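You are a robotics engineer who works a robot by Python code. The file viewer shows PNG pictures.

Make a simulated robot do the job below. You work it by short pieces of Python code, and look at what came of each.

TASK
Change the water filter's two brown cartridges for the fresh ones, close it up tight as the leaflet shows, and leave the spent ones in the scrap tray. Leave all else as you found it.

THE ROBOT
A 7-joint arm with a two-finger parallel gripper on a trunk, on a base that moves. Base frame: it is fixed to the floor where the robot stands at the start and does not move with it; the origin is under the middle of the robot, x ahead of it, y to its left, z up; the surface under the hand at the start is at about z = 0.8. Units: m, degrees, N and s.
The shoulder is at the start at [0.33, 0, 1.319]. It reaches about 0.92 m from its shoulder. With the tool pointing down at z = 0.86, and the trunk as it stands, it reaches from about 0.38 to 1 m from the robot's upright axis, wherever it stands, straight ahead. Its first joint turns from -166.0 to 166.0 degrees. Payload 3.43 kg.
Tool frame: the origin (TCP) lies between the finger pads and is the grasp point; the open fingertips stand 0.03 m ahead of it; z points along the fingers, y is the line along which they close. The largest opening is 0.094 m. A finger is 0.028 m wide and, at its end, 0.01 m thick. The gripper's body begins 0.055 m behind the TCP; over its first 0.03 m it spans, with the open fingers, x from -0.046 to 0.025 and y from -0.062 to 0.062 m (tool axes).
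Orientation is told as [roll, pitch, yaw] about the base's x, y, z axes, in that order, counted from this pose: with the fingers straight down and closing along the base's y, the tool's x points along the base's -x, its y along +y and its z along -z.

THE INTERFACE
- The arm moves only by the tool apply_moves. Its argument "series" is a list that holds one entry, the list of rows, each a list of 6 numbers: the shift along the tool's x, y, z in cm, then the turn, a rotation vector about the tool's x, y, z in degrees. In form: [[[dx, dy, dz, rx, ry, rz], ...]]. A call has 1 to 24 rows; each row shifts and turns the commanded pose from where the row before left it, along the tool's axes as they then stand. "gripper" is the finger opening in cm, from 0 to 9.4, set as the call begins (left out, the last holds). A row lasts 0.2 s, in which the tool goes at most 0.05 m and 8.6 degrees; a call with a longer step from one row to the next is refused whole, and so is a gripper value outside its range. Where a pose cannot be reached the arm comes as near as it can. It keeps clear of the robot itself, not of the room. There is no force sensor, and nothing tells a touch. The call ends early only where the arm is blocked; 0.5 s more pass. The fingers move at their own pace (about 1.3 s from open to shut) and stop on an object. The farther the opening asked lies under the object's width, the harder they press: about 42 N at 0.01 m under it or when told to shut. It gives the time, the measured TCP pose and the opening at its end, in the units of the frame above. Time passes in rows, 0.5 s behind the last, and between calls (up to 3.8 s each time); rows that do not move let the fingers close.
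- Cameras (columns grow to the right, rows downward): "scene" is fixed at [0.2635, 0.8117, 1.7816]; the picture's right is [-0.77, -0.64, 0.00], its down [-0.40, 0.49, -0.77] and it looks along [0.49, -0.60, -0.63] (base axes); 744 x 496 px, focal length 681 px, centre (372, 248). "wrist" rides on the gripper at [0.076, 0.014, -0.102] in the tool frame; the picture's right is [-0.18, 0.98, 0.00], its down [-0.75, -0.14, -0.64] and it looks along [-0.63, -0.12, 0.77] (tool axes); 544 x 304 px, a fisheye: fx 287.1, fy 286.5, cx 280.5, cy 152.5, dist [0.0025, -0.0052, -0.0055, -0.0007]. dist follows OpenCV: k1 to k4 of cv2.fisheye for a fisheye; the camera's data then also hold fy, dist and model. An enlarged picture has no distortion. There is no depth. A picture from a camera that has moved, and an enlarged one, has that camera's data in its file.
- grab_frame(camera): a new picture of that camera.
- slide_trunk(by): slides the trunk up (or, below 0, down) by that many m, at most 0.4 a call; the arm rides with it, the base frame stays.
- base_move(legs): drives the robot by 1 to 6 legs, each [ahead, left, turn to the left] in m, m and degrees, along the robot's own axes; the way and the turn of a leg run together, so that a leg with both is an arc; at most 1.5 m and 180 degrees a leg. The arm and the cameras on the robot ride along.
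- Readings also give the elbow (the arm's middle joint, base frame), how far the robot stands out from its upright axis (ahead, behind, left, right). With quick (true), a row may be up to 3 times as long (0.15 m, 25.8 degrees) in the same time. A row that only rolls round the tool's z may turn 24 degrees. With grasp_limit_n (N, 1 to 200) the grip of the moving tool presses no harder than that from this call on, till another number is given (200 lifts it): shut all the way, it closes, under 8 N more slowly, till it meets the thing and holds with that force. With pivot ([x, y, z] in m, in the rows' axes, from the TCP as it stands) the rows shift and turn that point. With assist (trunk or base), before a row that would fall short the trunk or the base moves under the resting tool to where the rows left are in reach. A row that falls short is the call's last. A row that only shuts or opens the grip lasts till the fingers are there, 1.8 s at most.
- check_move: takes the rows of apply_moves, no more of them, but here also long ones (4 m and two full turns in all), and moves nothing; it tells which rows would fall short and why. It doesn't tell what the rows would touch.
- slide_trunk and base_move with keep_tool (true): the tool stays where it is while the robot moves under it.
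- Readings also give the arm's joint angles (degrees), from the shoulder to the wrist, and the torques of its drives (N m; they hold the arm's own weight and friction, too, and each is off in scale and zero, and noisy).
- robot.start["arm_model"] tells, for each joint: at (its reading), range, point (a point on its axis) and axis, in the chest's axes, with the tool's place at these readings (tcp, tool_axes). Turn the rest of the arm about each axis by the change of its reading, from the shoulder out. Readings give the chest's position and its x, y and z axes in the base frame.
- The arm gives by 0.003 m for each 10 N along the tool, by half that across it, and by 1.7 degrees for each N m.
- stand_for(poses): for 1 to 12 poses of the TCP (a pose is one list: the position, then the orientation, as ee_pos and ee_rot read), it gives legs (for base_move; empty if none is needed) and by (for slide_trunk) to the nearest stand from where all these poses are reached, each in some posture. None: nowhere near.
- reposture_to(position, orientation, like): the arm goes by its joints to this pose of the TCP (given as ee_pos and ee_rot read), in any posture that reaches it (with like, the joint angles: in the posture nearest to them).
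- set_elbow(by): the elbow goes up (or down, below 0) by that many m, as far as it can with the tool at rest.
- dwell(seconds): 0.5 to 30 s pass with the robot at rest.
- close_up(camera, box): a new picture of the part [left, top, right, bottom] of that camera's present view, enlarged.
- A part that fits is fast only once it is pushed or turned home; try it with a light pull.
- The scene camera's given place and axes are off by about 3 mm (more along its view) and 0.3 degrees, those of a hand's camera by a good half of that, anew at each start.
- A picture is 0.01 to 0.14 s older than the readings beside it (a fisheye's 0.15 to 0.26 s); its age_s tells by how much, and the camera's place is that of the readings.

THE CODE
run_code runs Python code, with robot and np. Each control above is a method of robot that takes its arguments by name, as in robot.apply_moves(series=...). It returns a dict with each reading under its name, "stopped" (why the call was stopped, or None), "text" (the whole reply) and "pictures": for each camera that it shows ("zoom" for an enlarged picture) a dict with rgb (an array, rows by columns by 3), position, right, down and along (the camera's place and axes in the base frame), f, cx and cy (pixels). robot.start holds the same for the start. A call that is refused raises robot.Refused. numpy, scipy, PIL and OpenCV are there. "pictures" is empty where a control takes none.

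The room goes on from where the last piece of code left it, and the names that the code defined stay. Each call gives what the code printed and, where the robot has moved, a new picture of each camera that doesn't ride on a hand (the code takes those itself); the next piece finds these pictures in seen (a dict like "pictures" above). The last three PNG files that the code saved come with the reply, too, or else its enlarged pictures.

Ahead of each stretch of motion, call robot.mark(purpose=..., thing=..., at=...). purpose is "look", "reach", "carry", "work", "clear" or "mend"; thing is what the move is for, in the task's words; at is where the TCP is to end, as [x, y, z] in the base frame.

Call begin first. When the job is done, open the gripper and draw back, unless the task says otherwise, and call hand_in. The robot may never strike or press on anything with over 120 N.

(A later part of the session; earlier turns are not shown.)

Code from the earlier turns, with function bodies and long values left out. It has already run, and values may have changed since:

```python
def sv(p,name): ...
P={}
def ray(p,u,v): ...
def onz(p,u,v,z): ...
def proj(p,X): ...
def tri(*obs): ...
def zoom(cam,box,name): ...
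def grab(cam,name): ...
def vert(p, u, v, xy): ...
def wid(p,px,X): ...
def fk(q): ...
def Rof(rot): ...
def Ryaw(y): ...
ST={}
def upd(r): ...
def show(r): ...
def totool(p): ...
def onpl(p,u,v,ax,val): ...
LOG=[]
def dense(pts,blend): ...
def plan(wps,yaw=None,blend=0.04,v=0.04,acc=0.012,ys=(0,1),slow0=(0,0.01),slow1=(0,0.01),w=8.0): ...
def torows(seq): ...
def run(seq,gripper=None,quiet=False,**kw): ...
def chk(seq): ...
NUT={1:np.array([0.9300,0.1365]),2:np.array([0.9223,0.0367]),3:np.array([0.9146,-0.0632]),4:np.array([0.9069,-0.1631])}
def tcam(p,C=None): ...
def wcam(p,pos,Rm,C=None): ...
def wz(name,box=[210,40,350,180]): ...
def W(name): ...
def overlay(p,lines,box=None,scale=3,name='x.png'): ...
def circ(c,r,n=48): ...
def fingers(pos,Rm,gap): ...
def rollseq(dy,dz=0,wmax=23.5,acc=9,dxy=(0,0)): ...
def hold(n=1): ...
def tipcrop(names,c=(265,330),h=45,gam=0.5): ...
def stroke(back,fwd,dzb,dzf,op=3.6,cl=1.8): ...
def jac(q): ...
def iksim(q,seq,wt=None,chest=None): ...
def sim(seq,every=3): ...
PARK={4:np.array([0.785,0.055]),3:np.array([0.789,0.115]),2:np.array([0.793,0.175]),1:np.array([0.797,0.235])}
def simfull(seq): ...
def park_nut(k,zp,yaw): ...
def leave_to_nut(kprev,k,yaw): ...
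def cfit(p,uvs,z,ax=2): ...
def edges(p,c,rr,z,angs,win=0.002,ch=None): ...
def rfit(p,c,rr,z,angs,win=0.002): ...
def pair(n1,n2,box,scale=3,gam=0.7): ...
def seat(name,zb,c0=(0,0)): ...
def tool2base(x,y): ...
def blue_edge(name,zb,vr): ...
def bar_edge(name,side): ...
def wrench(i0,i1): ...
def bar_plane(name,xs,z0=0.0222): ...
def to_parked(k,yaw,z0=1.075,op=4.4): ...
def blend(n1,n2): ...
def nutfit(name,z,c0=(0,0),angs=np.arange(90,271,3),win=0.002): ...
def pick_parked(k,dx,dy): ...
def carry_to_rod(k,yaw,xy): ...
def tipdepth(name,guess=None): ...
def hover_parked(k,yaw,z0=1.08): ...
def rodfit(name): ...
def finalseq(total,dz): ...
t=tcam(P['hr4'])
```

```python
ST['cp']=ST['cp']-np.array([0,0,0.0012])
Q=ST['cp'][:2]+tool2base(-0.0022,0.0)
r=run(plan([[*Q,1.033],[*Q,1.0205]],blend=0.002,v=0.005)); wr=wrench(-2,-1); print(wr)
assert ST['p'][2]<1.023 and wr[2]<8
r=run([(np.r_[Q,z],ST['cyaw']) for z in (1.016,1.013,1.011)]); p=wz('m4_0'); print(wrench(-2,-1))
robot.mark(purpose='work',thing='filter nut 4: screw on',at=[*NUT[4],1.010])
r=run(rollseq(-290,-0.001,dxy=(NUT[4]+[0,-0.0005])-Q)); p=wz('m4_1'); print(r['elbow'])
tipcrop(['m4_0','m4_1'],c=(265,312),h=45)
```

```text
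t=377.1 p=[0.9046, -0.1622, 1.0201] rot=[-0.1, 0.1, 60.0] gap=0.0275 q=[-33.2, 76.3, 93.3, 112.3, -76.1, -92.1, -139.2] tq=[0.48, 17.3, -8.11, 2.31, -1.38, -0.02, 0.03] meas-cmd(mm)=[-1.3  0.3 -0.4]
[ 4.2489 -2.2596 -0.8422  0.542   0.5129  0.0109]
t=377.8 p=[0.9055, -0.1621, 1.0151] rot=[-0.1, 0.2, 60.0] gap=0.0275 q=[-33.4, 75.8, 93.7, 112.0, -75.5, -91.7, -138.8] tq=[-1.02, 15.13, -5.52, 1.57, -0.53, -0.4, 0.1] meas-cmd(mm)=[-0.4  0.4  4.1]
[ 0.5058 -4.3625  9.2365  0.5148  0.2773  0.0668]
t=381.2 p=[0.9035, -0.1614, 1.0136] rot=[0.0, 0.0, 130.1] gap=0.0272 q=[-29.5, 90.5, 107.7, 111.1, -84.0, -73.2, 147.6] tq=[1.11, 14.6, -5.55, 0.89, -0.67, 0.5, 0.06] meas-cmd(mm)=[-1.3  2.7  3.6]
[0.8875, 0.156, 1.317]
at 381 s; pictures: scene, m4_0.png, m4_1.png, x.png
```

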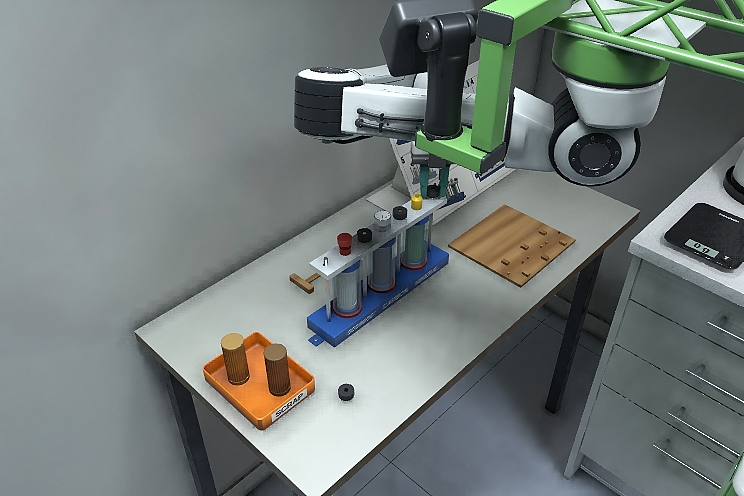

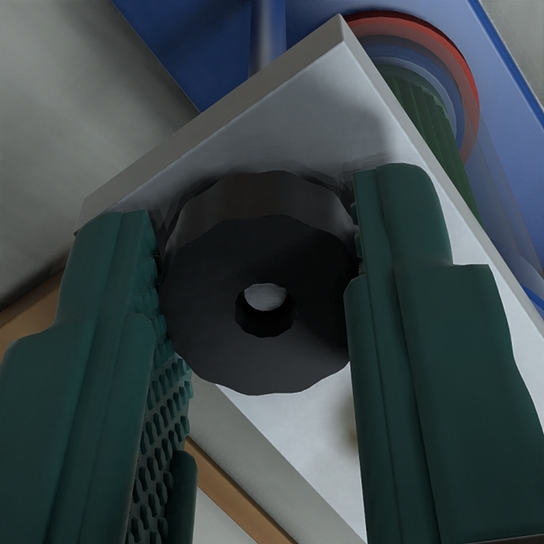

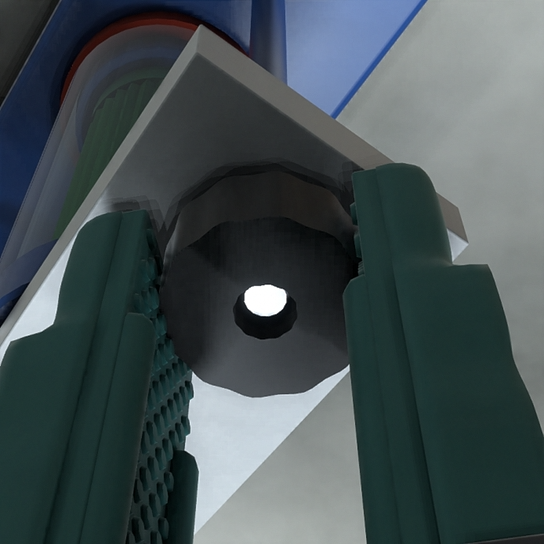

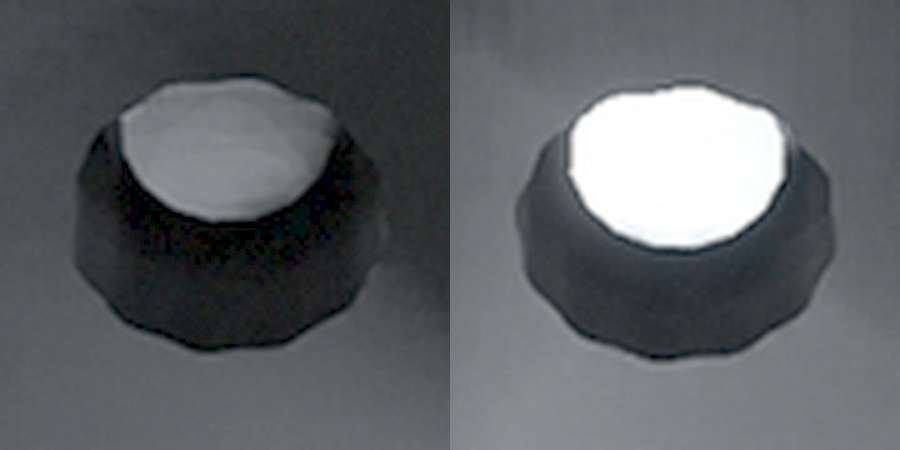

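```python
for n in (2,3):
    r=run(hold()+rollseq(290,0.001 if n==2 else 0.0004),gripper=3.5)
    r=run(hold()+rollseq(-290,-0.001),gripper=1.8); p=wz(f'm4_{n}')
r=run(hold()+rollseq(290,0.0004),gripper=3.5); p=wz('m4_4b')
r=run(hold()+finalseq(272,-0.0009),gripper=1.8); p=wz('m4_4')
tipcrop(['w4','m4_3','m4_4'],c=(265,320),h=45)
```

```text
t=385.3 p=[0.9038, -0.1647, 1.0103] rot=[0.0, 0.1, 60.3] gap=0.0353 q=[-33.9, 68.8, 90.9, 111.7, -70.0, -96.8, -136.9] tq=[-0.24, 16.24, -8.73, 2.97, -0.85, -0.12, 0.08] meas-cmd(mm)=[-1.  -0.6 -0.7]
t=389.3 p=[0.905, -0.1647, 1.0106] rot=[-0.1, 0.2, 129.8] gap=0.0275 q=[-29.3, 89.4, 108.2, 110.6, -82.6, -73.1, 147.6] tq=[0.58, 16.95, -7.73, 1.58, -1.65, -0.27, 0.09] meas-cmd(mm)=[ 0.2 -0.6  0.6]
t=393.1 p=[0.9038, -0.1626, 1.0099] rot=[0.1, 0.0, 60.3] gap=0.0356 q=[-34.5, 65.0, 89.2, 111.6, -66.9, -99.6, -135.0] tq=[-0.4, 16.17, -8.32, 2.72, -1.07, 0.07, 0.13] meas-cmd(mm)=[-1.   1.5 -0.5]
t=397.2 p=[0.9062, -0.1637, 1.008] rot=[-0.1, 0.3, 130.0] gap=0.0278 q=[-29.3, 90.7, 107.9, 111.0, -83.7, -72.8, 147.5] tq=[0.25, 15.92, -6.87, 3.08, -2.31, -0.6, 0.07] meas-cmd(mm)=[ 1.4  0.4 -1.4]
t=401.3 p=[0.9038, -0.1621, 1.0081] rot=[0.0, 0.3, 60.2] gap=0.0347 q=[-33.9, 69.8, 91.6, 111.6, -70.7, -95.7, -137.2] tq=[-0.49, 16.26, -8.72, 2.3, -0.85, -0.07, -0.03] meas-cmd(mm)=[-1.   2.  -1.7]
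t=405.7 p=[0.9037, -0.1614, 1.0074] rot=[0.0, 0.2, 148.2] gap=0.0271 q=[-29.5, 91.6, 107.2, 111.6, -84.8, -73.3, 129.3] tq=[0.88, 16.32, -6.91, 1.38, -1.26, -0.15, 0.23] meas-cmd(mm)=[-1.1  2.7 -1.5]
at 406 s; pictures: scene, m4_4b.png, m4_4.png, x.png
```

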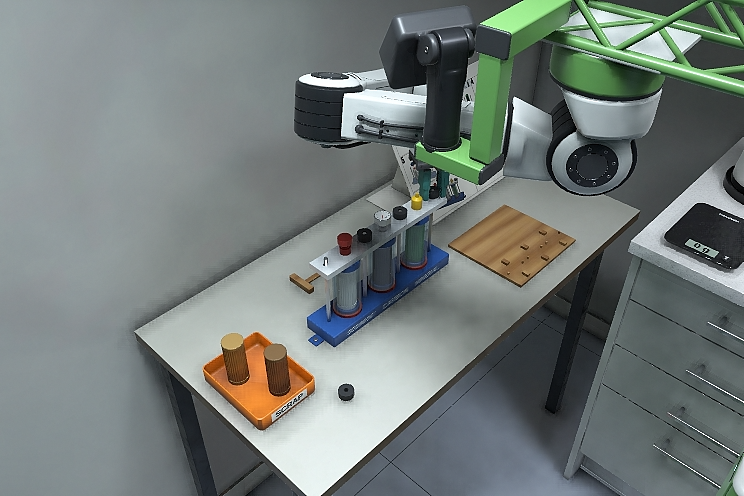

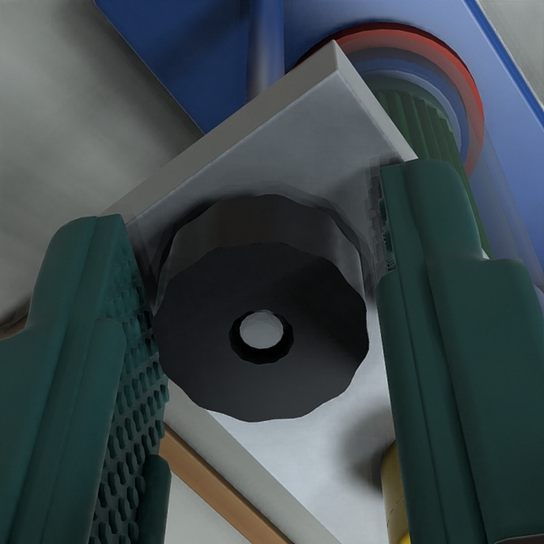

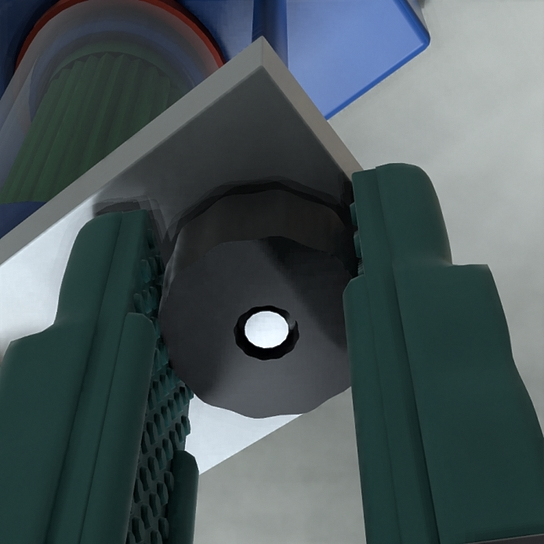

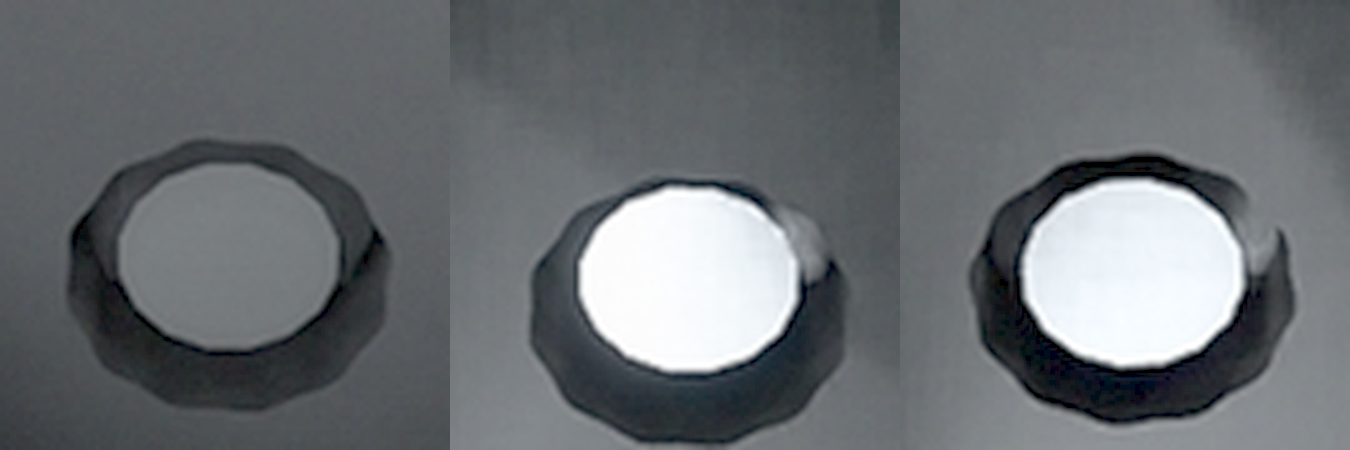

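```python
r=robot.grab_frame(camera='wrist'); print([k for k in r.keys()])
r=robot.dwell(seconds=0.5); show(r)
for L in LOG[-60:]:
    if abs(L[6][6]-0.04)>0.12: print(np.round(L[1],1),L[3],L[6][6],L[4])
```

```text
['stopped', 'text', 'taken', 'pictures']
t=406.2 p=[0.9037, -0.1614, 1.0074] rot=[-0.1, 0.3, 148.0] gap=0.0271 q=[-29.5, 91.7, 107.2, 111.6, -84.8, -73.3, 129.4] tq=[0.26, 15.99, -7.44, 1.57, -1.34, 0.04, 0.2] meas-cmd(mm)=[-1.1  2.7 -1.5]
-94.6 [ -0.2   0.9 -94.6] 0.2 0.0494
-94.6 [  0.   -0.2 -94.5] 0.21 0.0494
-94.5 [ -0.1  -1.1 -94.5] 0.22 0.0494
-109.5 [   0.1    0.  -109.4] 0.26 0.0274
-124.5 [   0.1   -0.1 -124.4] 0.24 0.0277
-139.5 [   0.1   -0.4 -139.3] 0.34 0.0277
-154.5 [   0.1   -0.3 -154.3] 0.41 0.0277
-169.5 [   0.2   -0.3 -169.1] 0.43 0.0277
-184.5 [  0.1  -0.4 175.8] 0.46 0.0278
-184.5 [ -0.1   0.3 175.9] 0.4 0.027
-212.0 [  0.    0.2 148.2] 0.23 0.0271
at 406 s; pictures: scene
```

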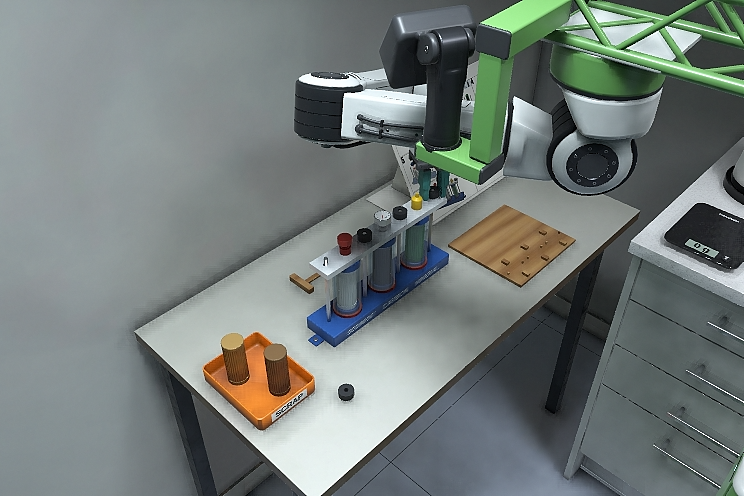

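```python
y0=ST['cyaw']
r=run([(ST['cp'].copy(),y0-d) for d in (2,3.5,4.5,5)]); p=wz('m4_5'); tipcrop(['w4','m4_4','m4_5'],c=(265,325),h=45)
```

```text
t=407.3 p=[0.9037, -0.1614, 1.0074] rot=[0.0, 0.3, 143.2] gap=0.027 q=[-29.5, 91.7, 107.2, 111.6, -84.8, -73.3, 134.3] tq=[0.34, 17.48, -8.02, 1.98, -1.42, -0.21, 0.26] meas-cmd(mm)=[-1.1  2.7 -1.5]
at 407 s; pictures: scene, m4_5.png, x.png
```

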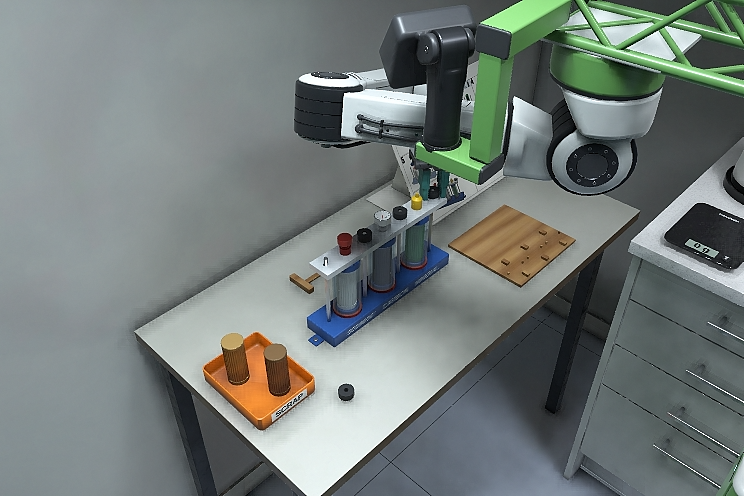

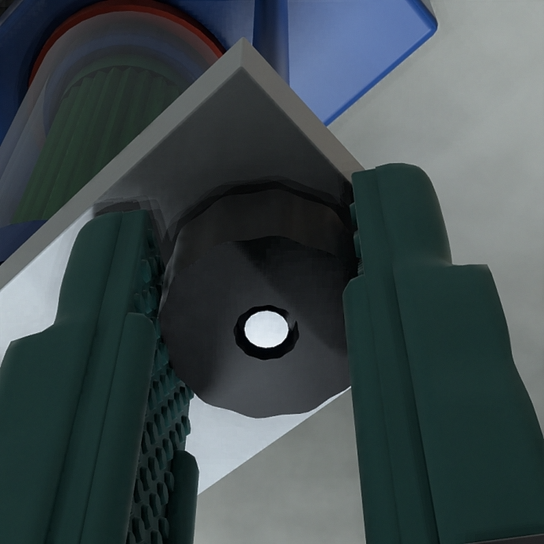

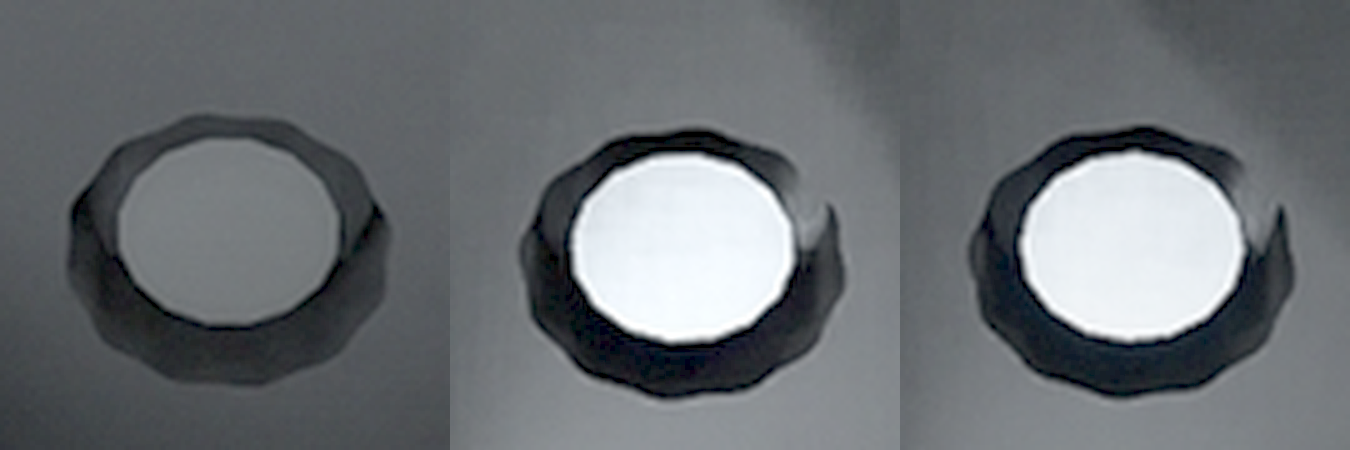

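```python
y0=ST['cyaw']
r=run([(ST['cp'].copy(),y0-d) for d in (7,15,21,25,27)]); p=wz('m4_6'); tipcrop(['w4','m4_5','m4_6'],c=(265,325),h=45)
```

```text
t=408.5 p=[0.9036, -0.1614, 1.0073] rot=[-0.2, 0.1, 116.6] gap=0.027 q=[-29.3, 90.9, 108.2, 111.2, -83.8, -72.6, 160.8] tq=[0.9, 16.91, -7.45, 2.08, -1.65, -0.22, 0.29] meas-cmd(mm)=[-1.2  2.7 -1.6]
at 408 s; pictures: scene, m4_6.png, x.png
```

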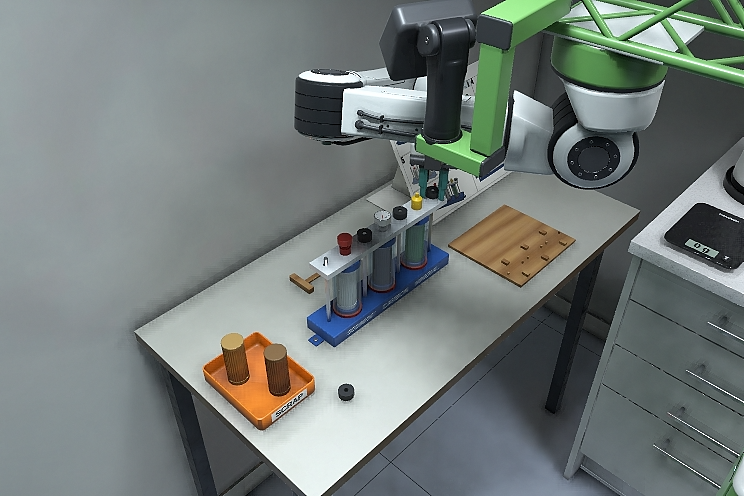

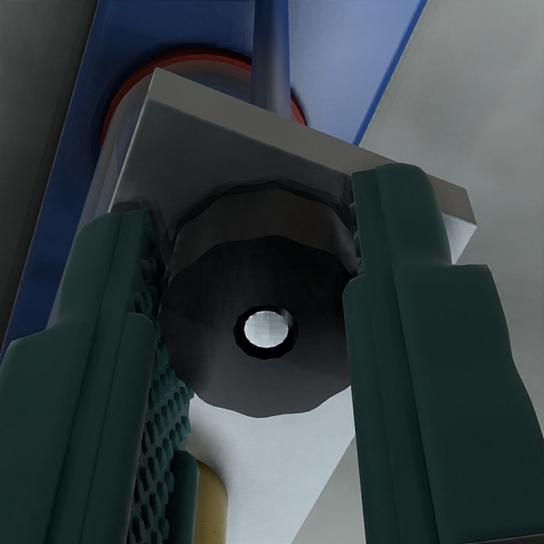

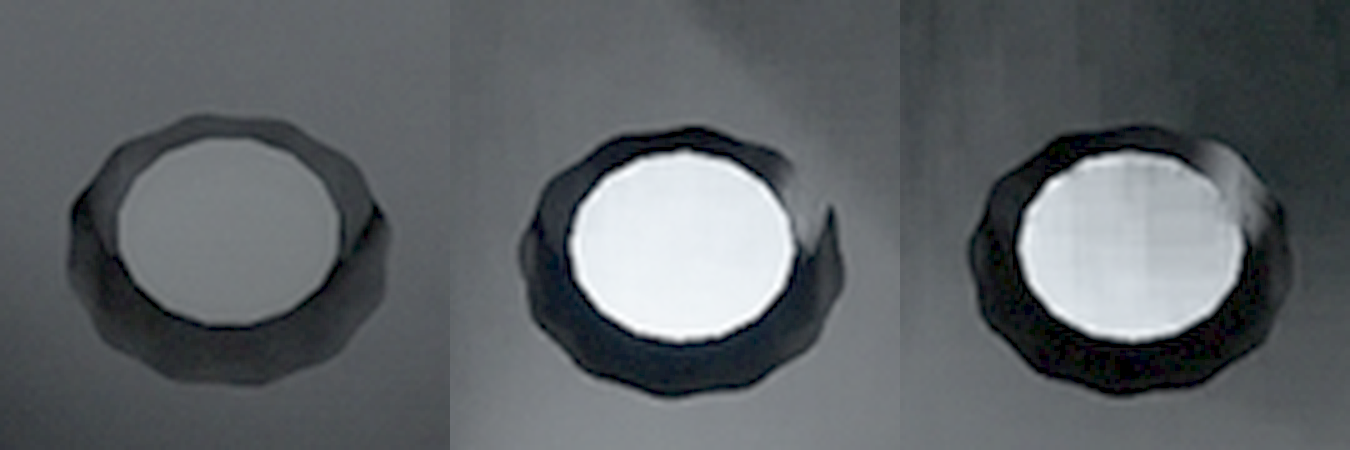

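```python
def lobes(name,z=0.019):
    t=tcam(P[name]); lp=dict(t); lp['rgb']=(60*np.log(P[name]['rgb'].astype(np.float32)+10))
    c,rr,sd,k=nutfit(name,z,angs=np.arange(125,236,2),win=0.003)
    uv=edges(lp,c,rr,z,np.arange(125,236,1.5),0.0009); X=np.array([onpl(t,u,v,2,z) for u,v in uv])[:,:2]-c
    a_=np.arctan2(X[:,1],X[:,0]); rad=np.linalg.norm(X,axis=1)
    A=np.c_[np.ones(len(a_)),np.cos(a_),np.sin(a_),np.cos(12*a_),np.sin(12*a_)]; s=np.linalg.lstsq(A,rad,rcond=None)[0]
    return round(np.degrees(np.arctan2(s[4],s[3]))/12,1),round(np.hypot(s[3],s[4])*1000,2),round(np.std(rad-A@s)*1000,2)
for n in ('m4_4b','m4_4','m4_5','m4_6','m2_4b','m2_4','m2_t210','m2_t225','m2_t240','m2_t255','m2_t270','m2_end','m3_4b','m3_4','m3_end'): print(n,lobes(n))
```

```text
m4_4b (np.float64(-11.9), np.float64(0.26), np.float64(0.04))
m4_4 (np.float64(-11.4), np.float64(0.33), np.float64(0.15))
m4_5 (np.float64(-12.3), np.float64(0.3), np.float64(0.14))
m4_6 (np.float64(-12.5), np.float64(0.31), np.float64(0.16))
m2_4b (np.float64(6.1), np.float64(0.27), np.float64(0.04))
m2_4 (np.float64(7.1), np.float64(0.15), np.float64(0.2))
m2_t210 (np.float64(6.5), np.float64(0.15), np.float64(0.2))
m2_t225 (np.float64(6.8), np.float64(0.14), np.float64(0.19))
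m2_t240 (np.float64(6.6), np.float64(0.14), np.float64(0.19))
m2_t255 (np.float64(6.4), np.float64(0.15), np.float64(0.2))
m2_t270 (np.float64(11.9), np.float64(0.14), np.float64(0.32))
m2_end (np.float64(6.9), np.float64(0.15), np.float64(0.22))
m3_4b (np.float64(12.0), np.float64(0.31), np.float64(0.12))
m3_4 (np.float64(-13.8), np.float64(0.25), np.float64(0.19))
m3_end (np.float64(13.7), np.float64(0.25), np.float64(0.04))
at 408 s; pictures: none, as the robot has not moved
```

```python
r=run(hold()+rollseq(190,0.0),gripper=3.5); p=wz('m4_7b'); print(lobes('m4_7b'))
y0=ST['cyaw']
r=run(hold()+[(ST['cp'].copy(),y0-d) for d in (8,22,36,47,54,58,60)],gripper=1.8); p=wz('m4_7'); print(lobes('m4_7'))
tipcrop(['w4','m4_7b','m4_7'],c=(265,325),h=45)
```

```text
t=411.4 p=[0.9029, -0.1627, 1.0063] rot=[-0.1, 0.0, -54.0] gap=0.0348 q=[-32.3, 80.1, 99.6, 111.3, -77.2, -84.7, -26.3] tq=[0.01, 18.16, -8.9, 1.11, -1.0, 0.01, 0.08] meas-cmd(mm)=[-1.9  1.4 -2.6]
(np.float64(-4.4), np.float64(0.27), np.float64(0.06))
t=413.8 p=[0.9049, -0.1634, 1.0059] rot=[0.1, 0.2, -113.4] gap=0.0272 q=[-31.1, 84.1, 103.1, 111.0, -79.5, -80.1, 32.0] tq=[2.09, 16.56, -7.35, 2.96, -2.04, -0.2, 0.45] meas-cmd(mm)=[ 0.1  0.7 -3. ]
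(np.float64(-13.9), np.float64(0.28), np.float64(0.19))
at 414 s; pictures: scene, m4_7b.png, m4_7.png, x.png
```

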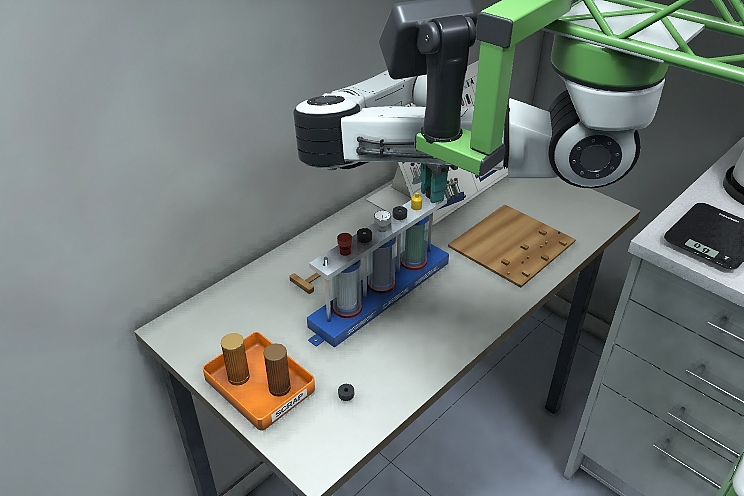

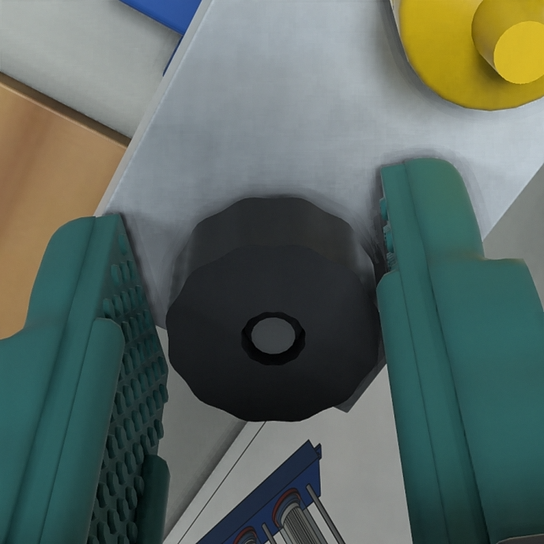

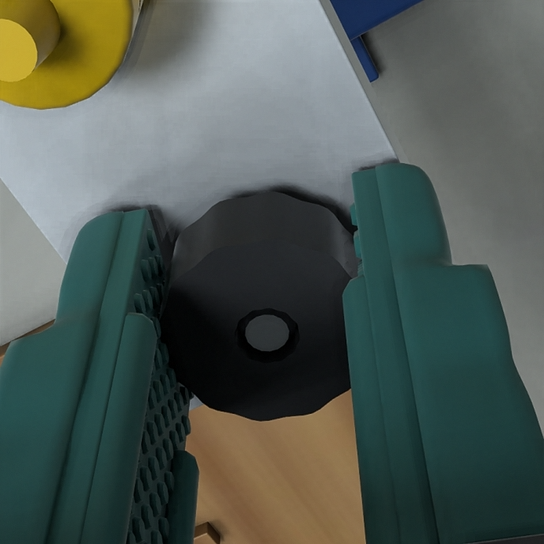

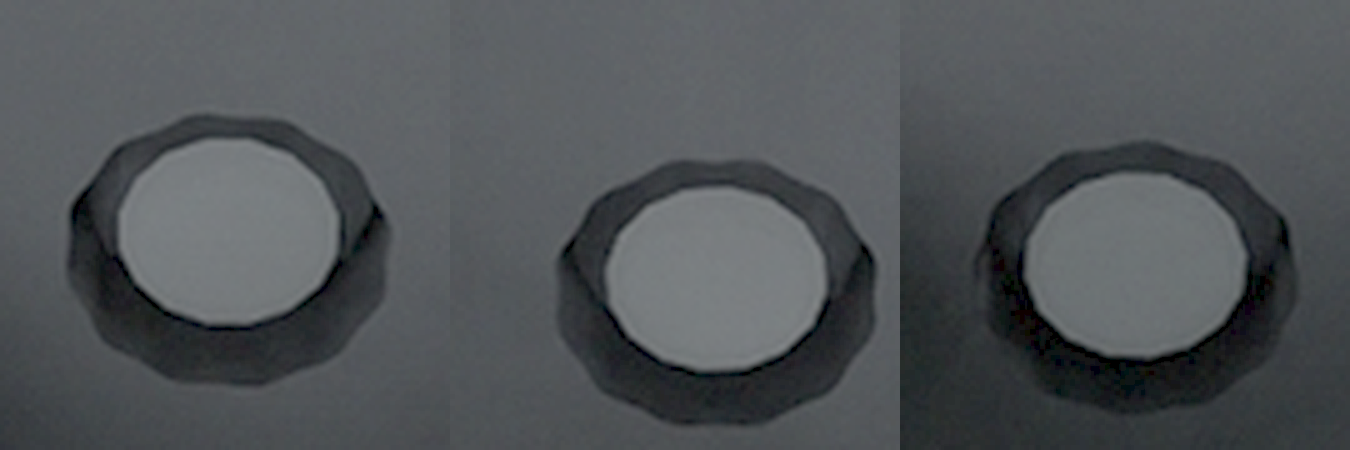

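```python
robot.mark(purpose='clear',thing='filter nut 4',at=[*ST['cp'][:2],1.07])
r=run(hold(),gripper=3.6)
ST['cp']=ST['cp']-np.array([0,0,0.001])
k=1
seq=plan([[*ST['cp'][:2],1.085],[*PARK[k],1.04],[*PARK[k],0.88]],yaw=-15,blend=[0.03,0.10],ys=(0.08,1.0),slow0=(0.02,0.012),w=8.4,v=0.043); sim(seq)
for (p_,y_) in seq: print(np.round(p_,3),round(y_))
robot.mark(purpose='reach',thing=f'filter nut {k}',at=[*PARK[k],0.838])
r=run(seq); p=wz(f'hp{k}',[210,20,350,160])
c=nutfit(f'hp{k}',0.063,win=0.003); print('nut in tool',c)
```

```text
t=414.5 p=[0.9035, -0.163, 1.0062] rot=[0.2, 0.1, -114.0] gap=0.0362 q=[-31.1, 84.1, 103.2, 111.3, -79.4, -80.0, 32.4] tq=[-0.02, 17.99, -9.08, 0.66, -0.88, -0.09, 0.09] meas-cmd(mm)=[-1.3  1.1 -2.7]
20 rows; q end [-100.   76.  118.  110.  -66.  -70.   -2.] elbow end [0.516 0.354 1.213] elbow min z 1.213 at [0.516 0.354 1.213] j7 [-2. 33.] j6 [-84. -70.] j4 [110. 129.]
[ 0.905 -0.164  1.015] -114
[ 0.905 -0.164  1.027] -114
[ 0.905 -0.164  1.044] -114
[ 0.904 -0.161  1.071] -114
[ 0.895 -0.128  1.081] -111
[ 0.884 -0.088  1.076] -105
[ 0.874 -0.051  1.072] -97
[ 0.865 -0.016  1.068] -89
[0.855 0.019 1.064] -81
[0.846 0.054 1.06 ] -72
[0.836 0.09  1.056] -64
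[0.827 0.125 1.052] -56
[0.817 0.16  1.047] -48
[0.808 0.193 1.033] -40
[0.802 0.218 1.008] -32
[0.798 0.232 0.973] -24
[0.797 0.235 0.934] -18
[0.797 0.235 0.904] -16
[0.797 0.235 0.887] -15
[0.797 0.235 0.88 ] -15
t=419.5 p=[0.7967, 0.2368, 0.8781] rot=[0.0, 0.0, -14.8] gap=0.0362 q=[-105.8, 67.2, 111.8, 110.6, -60.6, -79.4, 2.9] tq=[0.01, 14.89, -8.42, 3.45, -0.8, -0.18, -0.02] meas-cmd(mm)=[-0.3  1.8 -1.9]
nut in tool (array([ 0.0006, -0.0005]), np.float64(0.01482), 0.00022, 57)
at 419 s; pictures: scene, hp1.png
```

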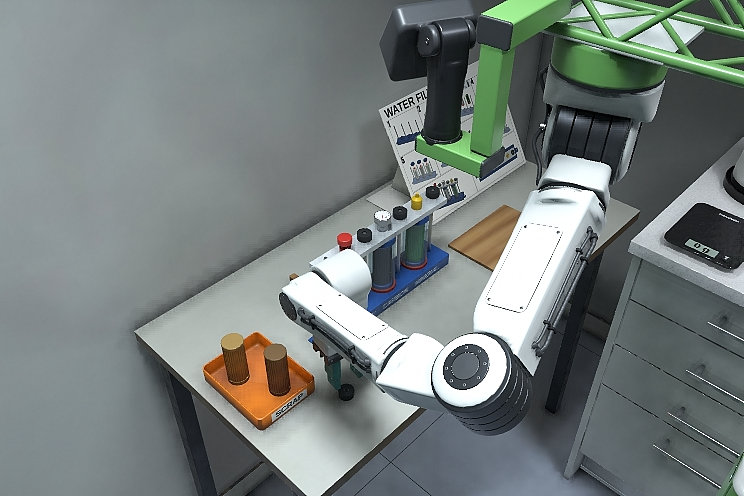

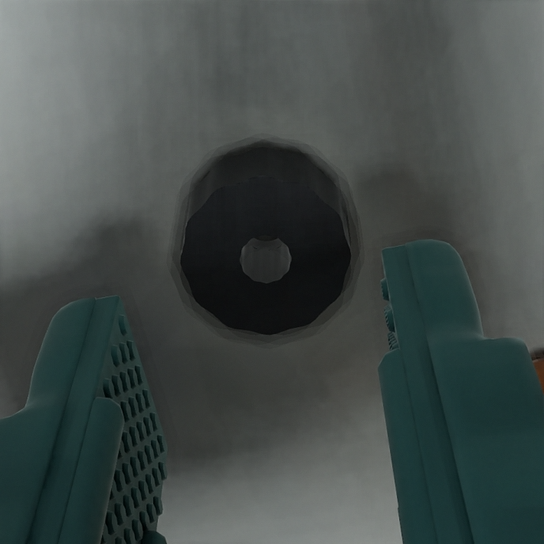

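```python
ST['cp']=ST['cp']-np.array([0,0,0.0014])
pick_parked(1,0.0011,-0.0005)
carry_to_rod(1,85.5,NUT[1]+[0,-0.0005])
p=wz('hr1z',[245,45,315,115]); rodfit('hr1z')
```

```text
t=420.7 p=[0.7939, 0.2364, 0.838] rot=[0.0, 0.1, -14.8] gap=0.042 q=[-105.9, 64.1, 115.0, 106.2, -57.3, -76.0, 4.7] tq=[0.56, 14.79, -7.57, 4.16, -0.82, 0.0, 0.03] meas-cmd(mm)=[-1.9  1.6  0. ]
t=421.7 p=[0.7941, 0.2366, 0.8383] rot=[0.0, 0.1, -14.8] gap=0.0276 q=[-105.9, 64.1, 115.0, 106.2, -57.3, -76.0, 4.7] tq=[0.01, 14.83, -7.26, 3.97, -0.9, -0.03, 0.05] meas-cmd(mm)=[-1.7  1.8  0.3]
in hand [(0.021, (array([-0.0011, -0.0002]), np.float64(0.01416)))]
19 rows; q end [ -76.   63.   80.  111.  -67. -108. -115.] elbow end [0.666 0.315 1.154] elbow min z 1.145 at [0.492 0.327 1.145] j7 [-116.    4.] j6 [-112.  -77.] j4 [107. 121.]
t=426.0 p=[0.9262, 0.1346, 1.0363] rot=[-0.1, 0.0, 85.4] gap=0.0276 q=[-76.6, 73.1, 89.1, 110.8, -74.3, -96.8, -118.4] tq=[-0.09, 16.75, -8.49, 2.32, -0.87, -0.1, -0.02] meas-cmd(mm)=[-2.2  0.  -0.7]
[0.667, 0.337, 1.2116]
depth 0.0655 bar hole (array([-0.0024, -0.0006]), np.float64(0.00491), 0.0002, 29)
at 426 s; pictures: scene, hr1.png, hr1z.png, x.png
```

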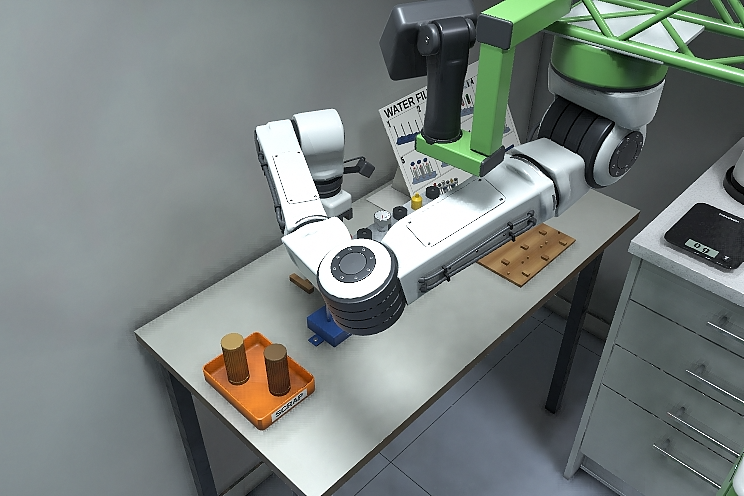

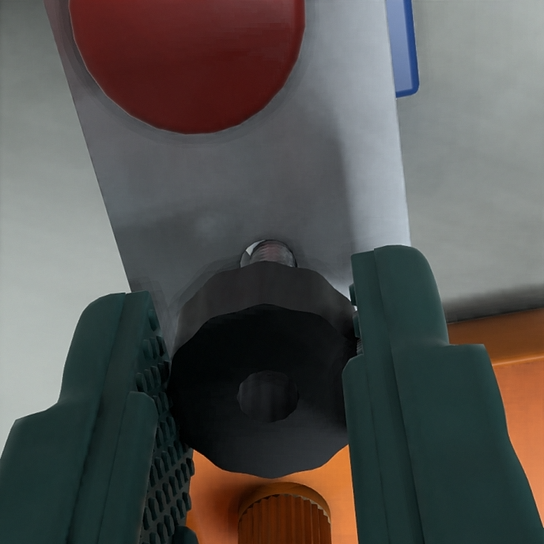

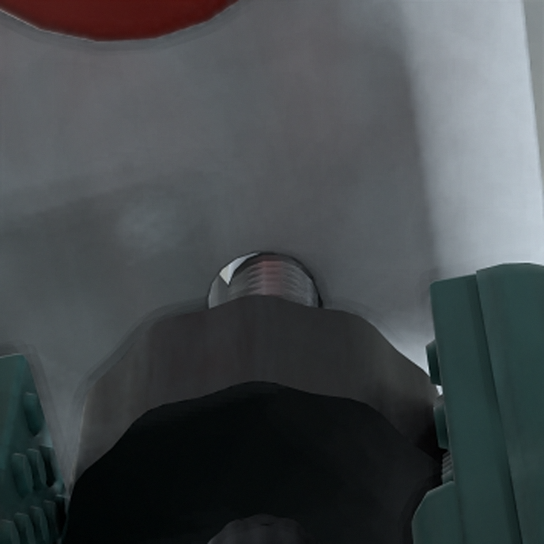

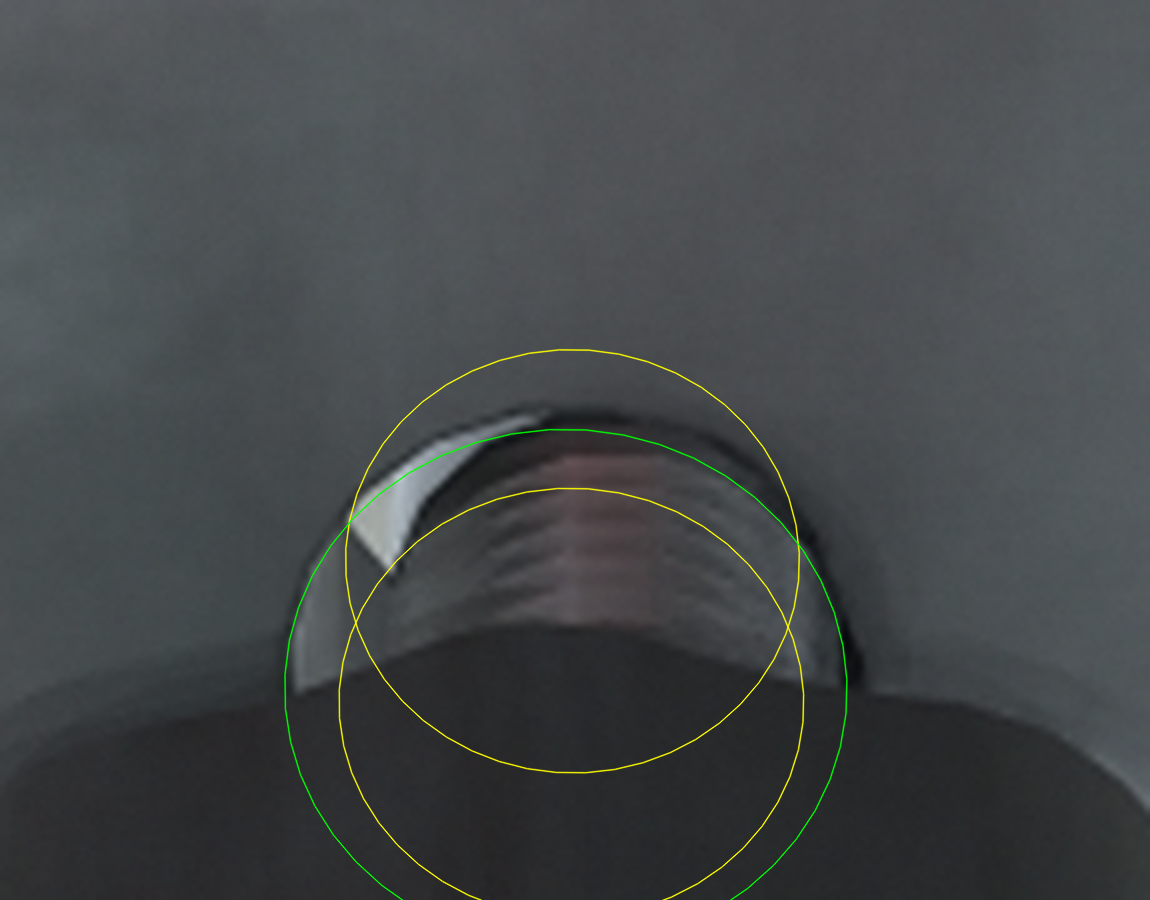

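```python
Q=ST['cp'][:2]+tool2base(-0.0015,+0.0007)
print(Q)
robot.mark(purpose='carry',thing='filter nut 1',at=[float(Q[0]),float(Q[1]),1.012])
r=run(plan([[*Q,1.034],[*Q,1.021]],blend=0.002,v=0.005)); wr=wrench(-2,-1); print(wr)
print(ST['p'])
if ST['p'][2]<1.0235 and wr[2]<8:
    r=run([(np.array([*Q,z]),ST['cyaw']) for z in (1.017,1.014,1.012)]); print(wrench(-3,-1))
wz('m1_0')
tipcrop(['m2_0','m3_0','m4_0','m1_0'])
```

```text
[0.9278 0.1361]
t=427.2 p=[0.9273, 0.1353, 1.0217] rot=[-0.4, 0.0, 85.5] gap=0.0276 q=[-77.1, 72.6, 90.8, 110.4, -73.3, -95.0, -118.0] tq=[-1.14, 17.6, -7.66, 1.1, -0.59, -0.85, 0.08] meas-cmd(mm)=[-0.5 -0.8  0.7]
[-0.8571 -3.4114  1.0393  0.0892 -0.6882  0.1023]
[0.9273 0.1353 1.0217]
t=427.9 p=[0.9274, 0.1348, 1.0165] rot=[-0.4, 0.1, 85.5] gap=0.0275 q=[-77.1, 72.0, 91.2, 110.0, -72.6, -94.6, -117.7] tq=[-2.64, 15.61, -4.44, 0.5, 0.54, -1.09, -0.01] meas-cmd(mm)=[-0.4 -1.3  4.5]
[ 4.1927 -5.2531 11.5636 -0.0384  0.4148  0.0086]
at 428 s; pictures: scene, m1_0.png, x.png
```

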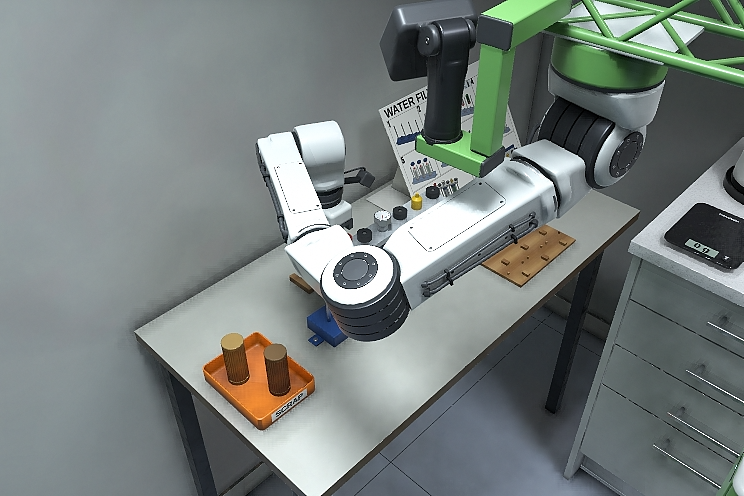

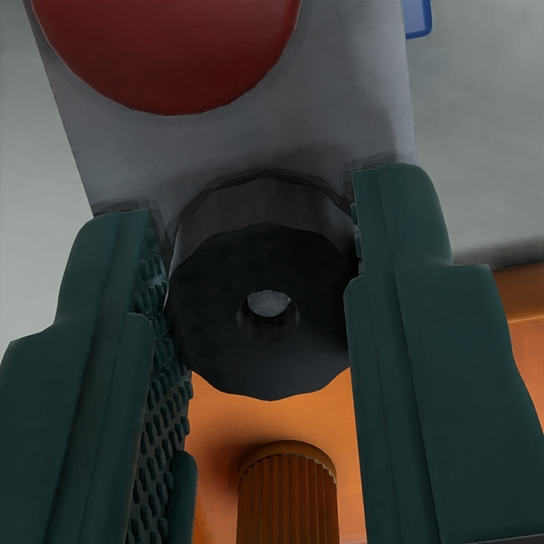

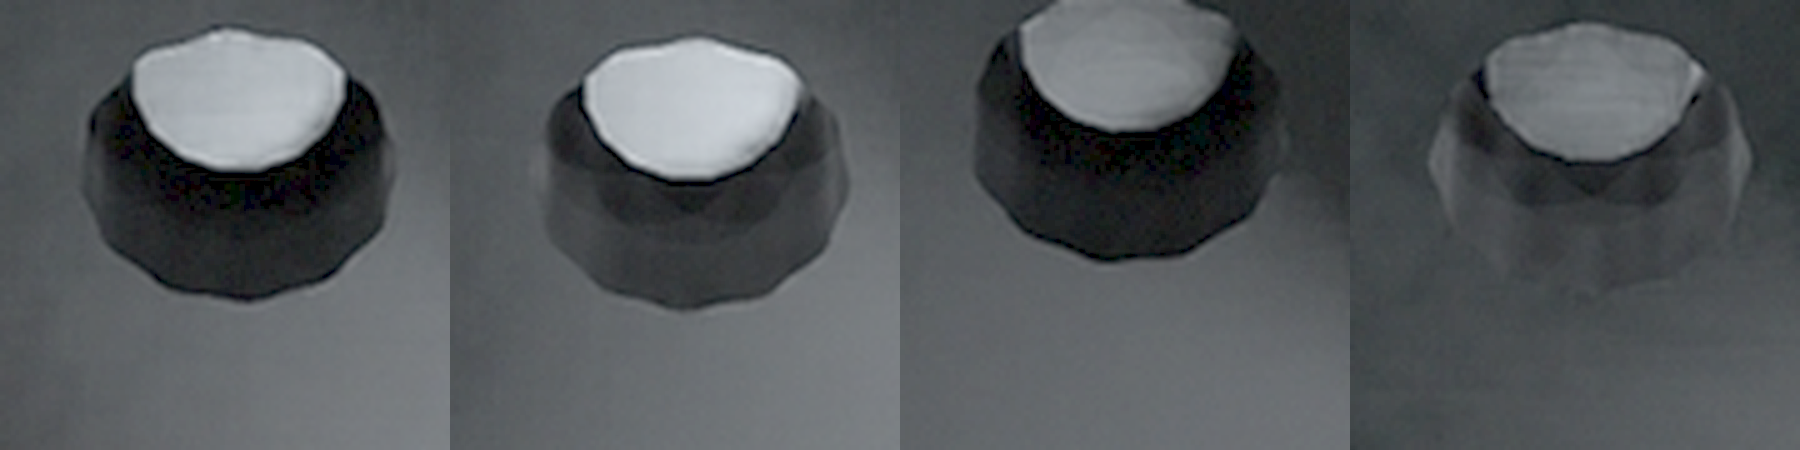

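```python
robot.mark(purpose='work',thing='filter nut 1: screw on',at=[float(Q[0]),float(Q[1]),1.012])
s=rollseq(-290,-0.001)
print(chk(s) if False else '')
r=run(s)
wz('m1_1')
tipcrop(['m2_1','m3_1','m4_1','m1_1'])
```

```text
t=431.3 p=[0.9286, 0.1356, 1.0148] rot=[0.2, 0.2, 155.7] gap=0.0275 q=[-75.3, 82.6, 100.5, 109.0, -79.6, -82.3, 169.3] tq=[-1.56, 16.82, -4.08, 0.76, -0.34, -1.04, 0.06] meas-cmd(mm)=[ 0.8 -0.5  3.8]
at 431 s; pictures: scene, m1_1.png, x.png
```

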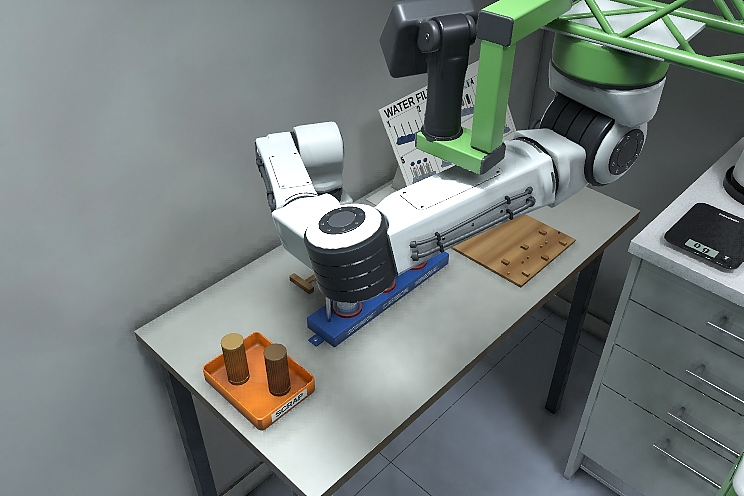

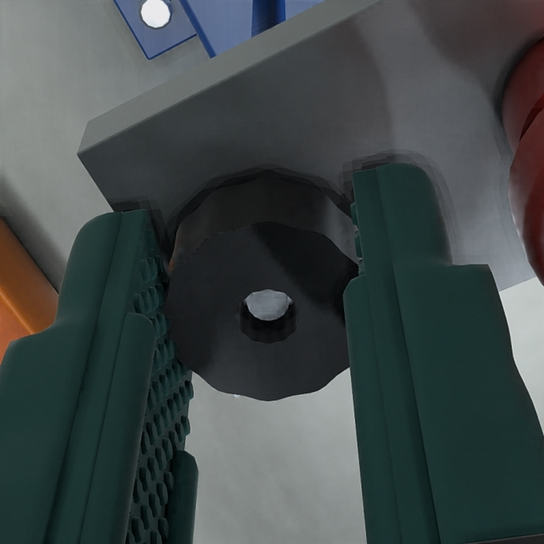

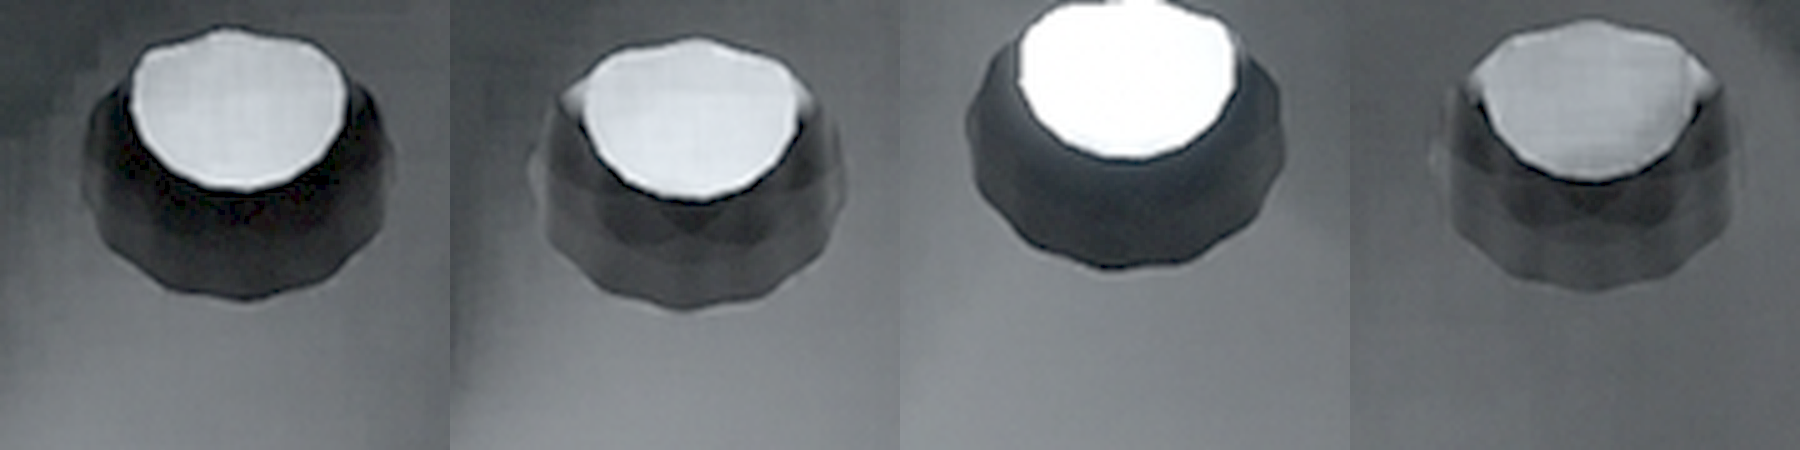

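```python
r=run(hold()+rollseq(290,0.0012),gripper=3.5)
wz('m1_2b')
r=run(hold()+rollseq(-290,-0.001),gripper=1.8)
wz('m1_2')
tipcrop(['m2_2','m3_2','m4_2','m1_2'])
```

```text
t=435.3 p=[0.9258, 0.1372, 1.0121] rot=[0.1, 0.0, 85.7] gap=0.0352 q=[-77.4, 68.2, 89.1, 109.8, -69.7, -98.2, -116.4] tq=[-0.22, 16.88, -8.6, 2.44, -0.88, -0.12, 0.02] meas-cmd(mm)=[-2.   1.1 -0.1]
t=439.5 p=[0.9262, 0.137, 1.0119] rot=[-0.1, -0.2, 155.3] gap=0.028 q=[-75.3, 82.5, 100.1, 109.3, -79.5, -83.3, 169.5] tq=[-1.18, 18.87, -8.13, 0.77, -0.73, -0.72, 0.07] meas-cmd(mm)=[-1.6  0.9  0.7]
at 440 s; pictures: scene, m1_2b.png, m1_2.png, x.png
```

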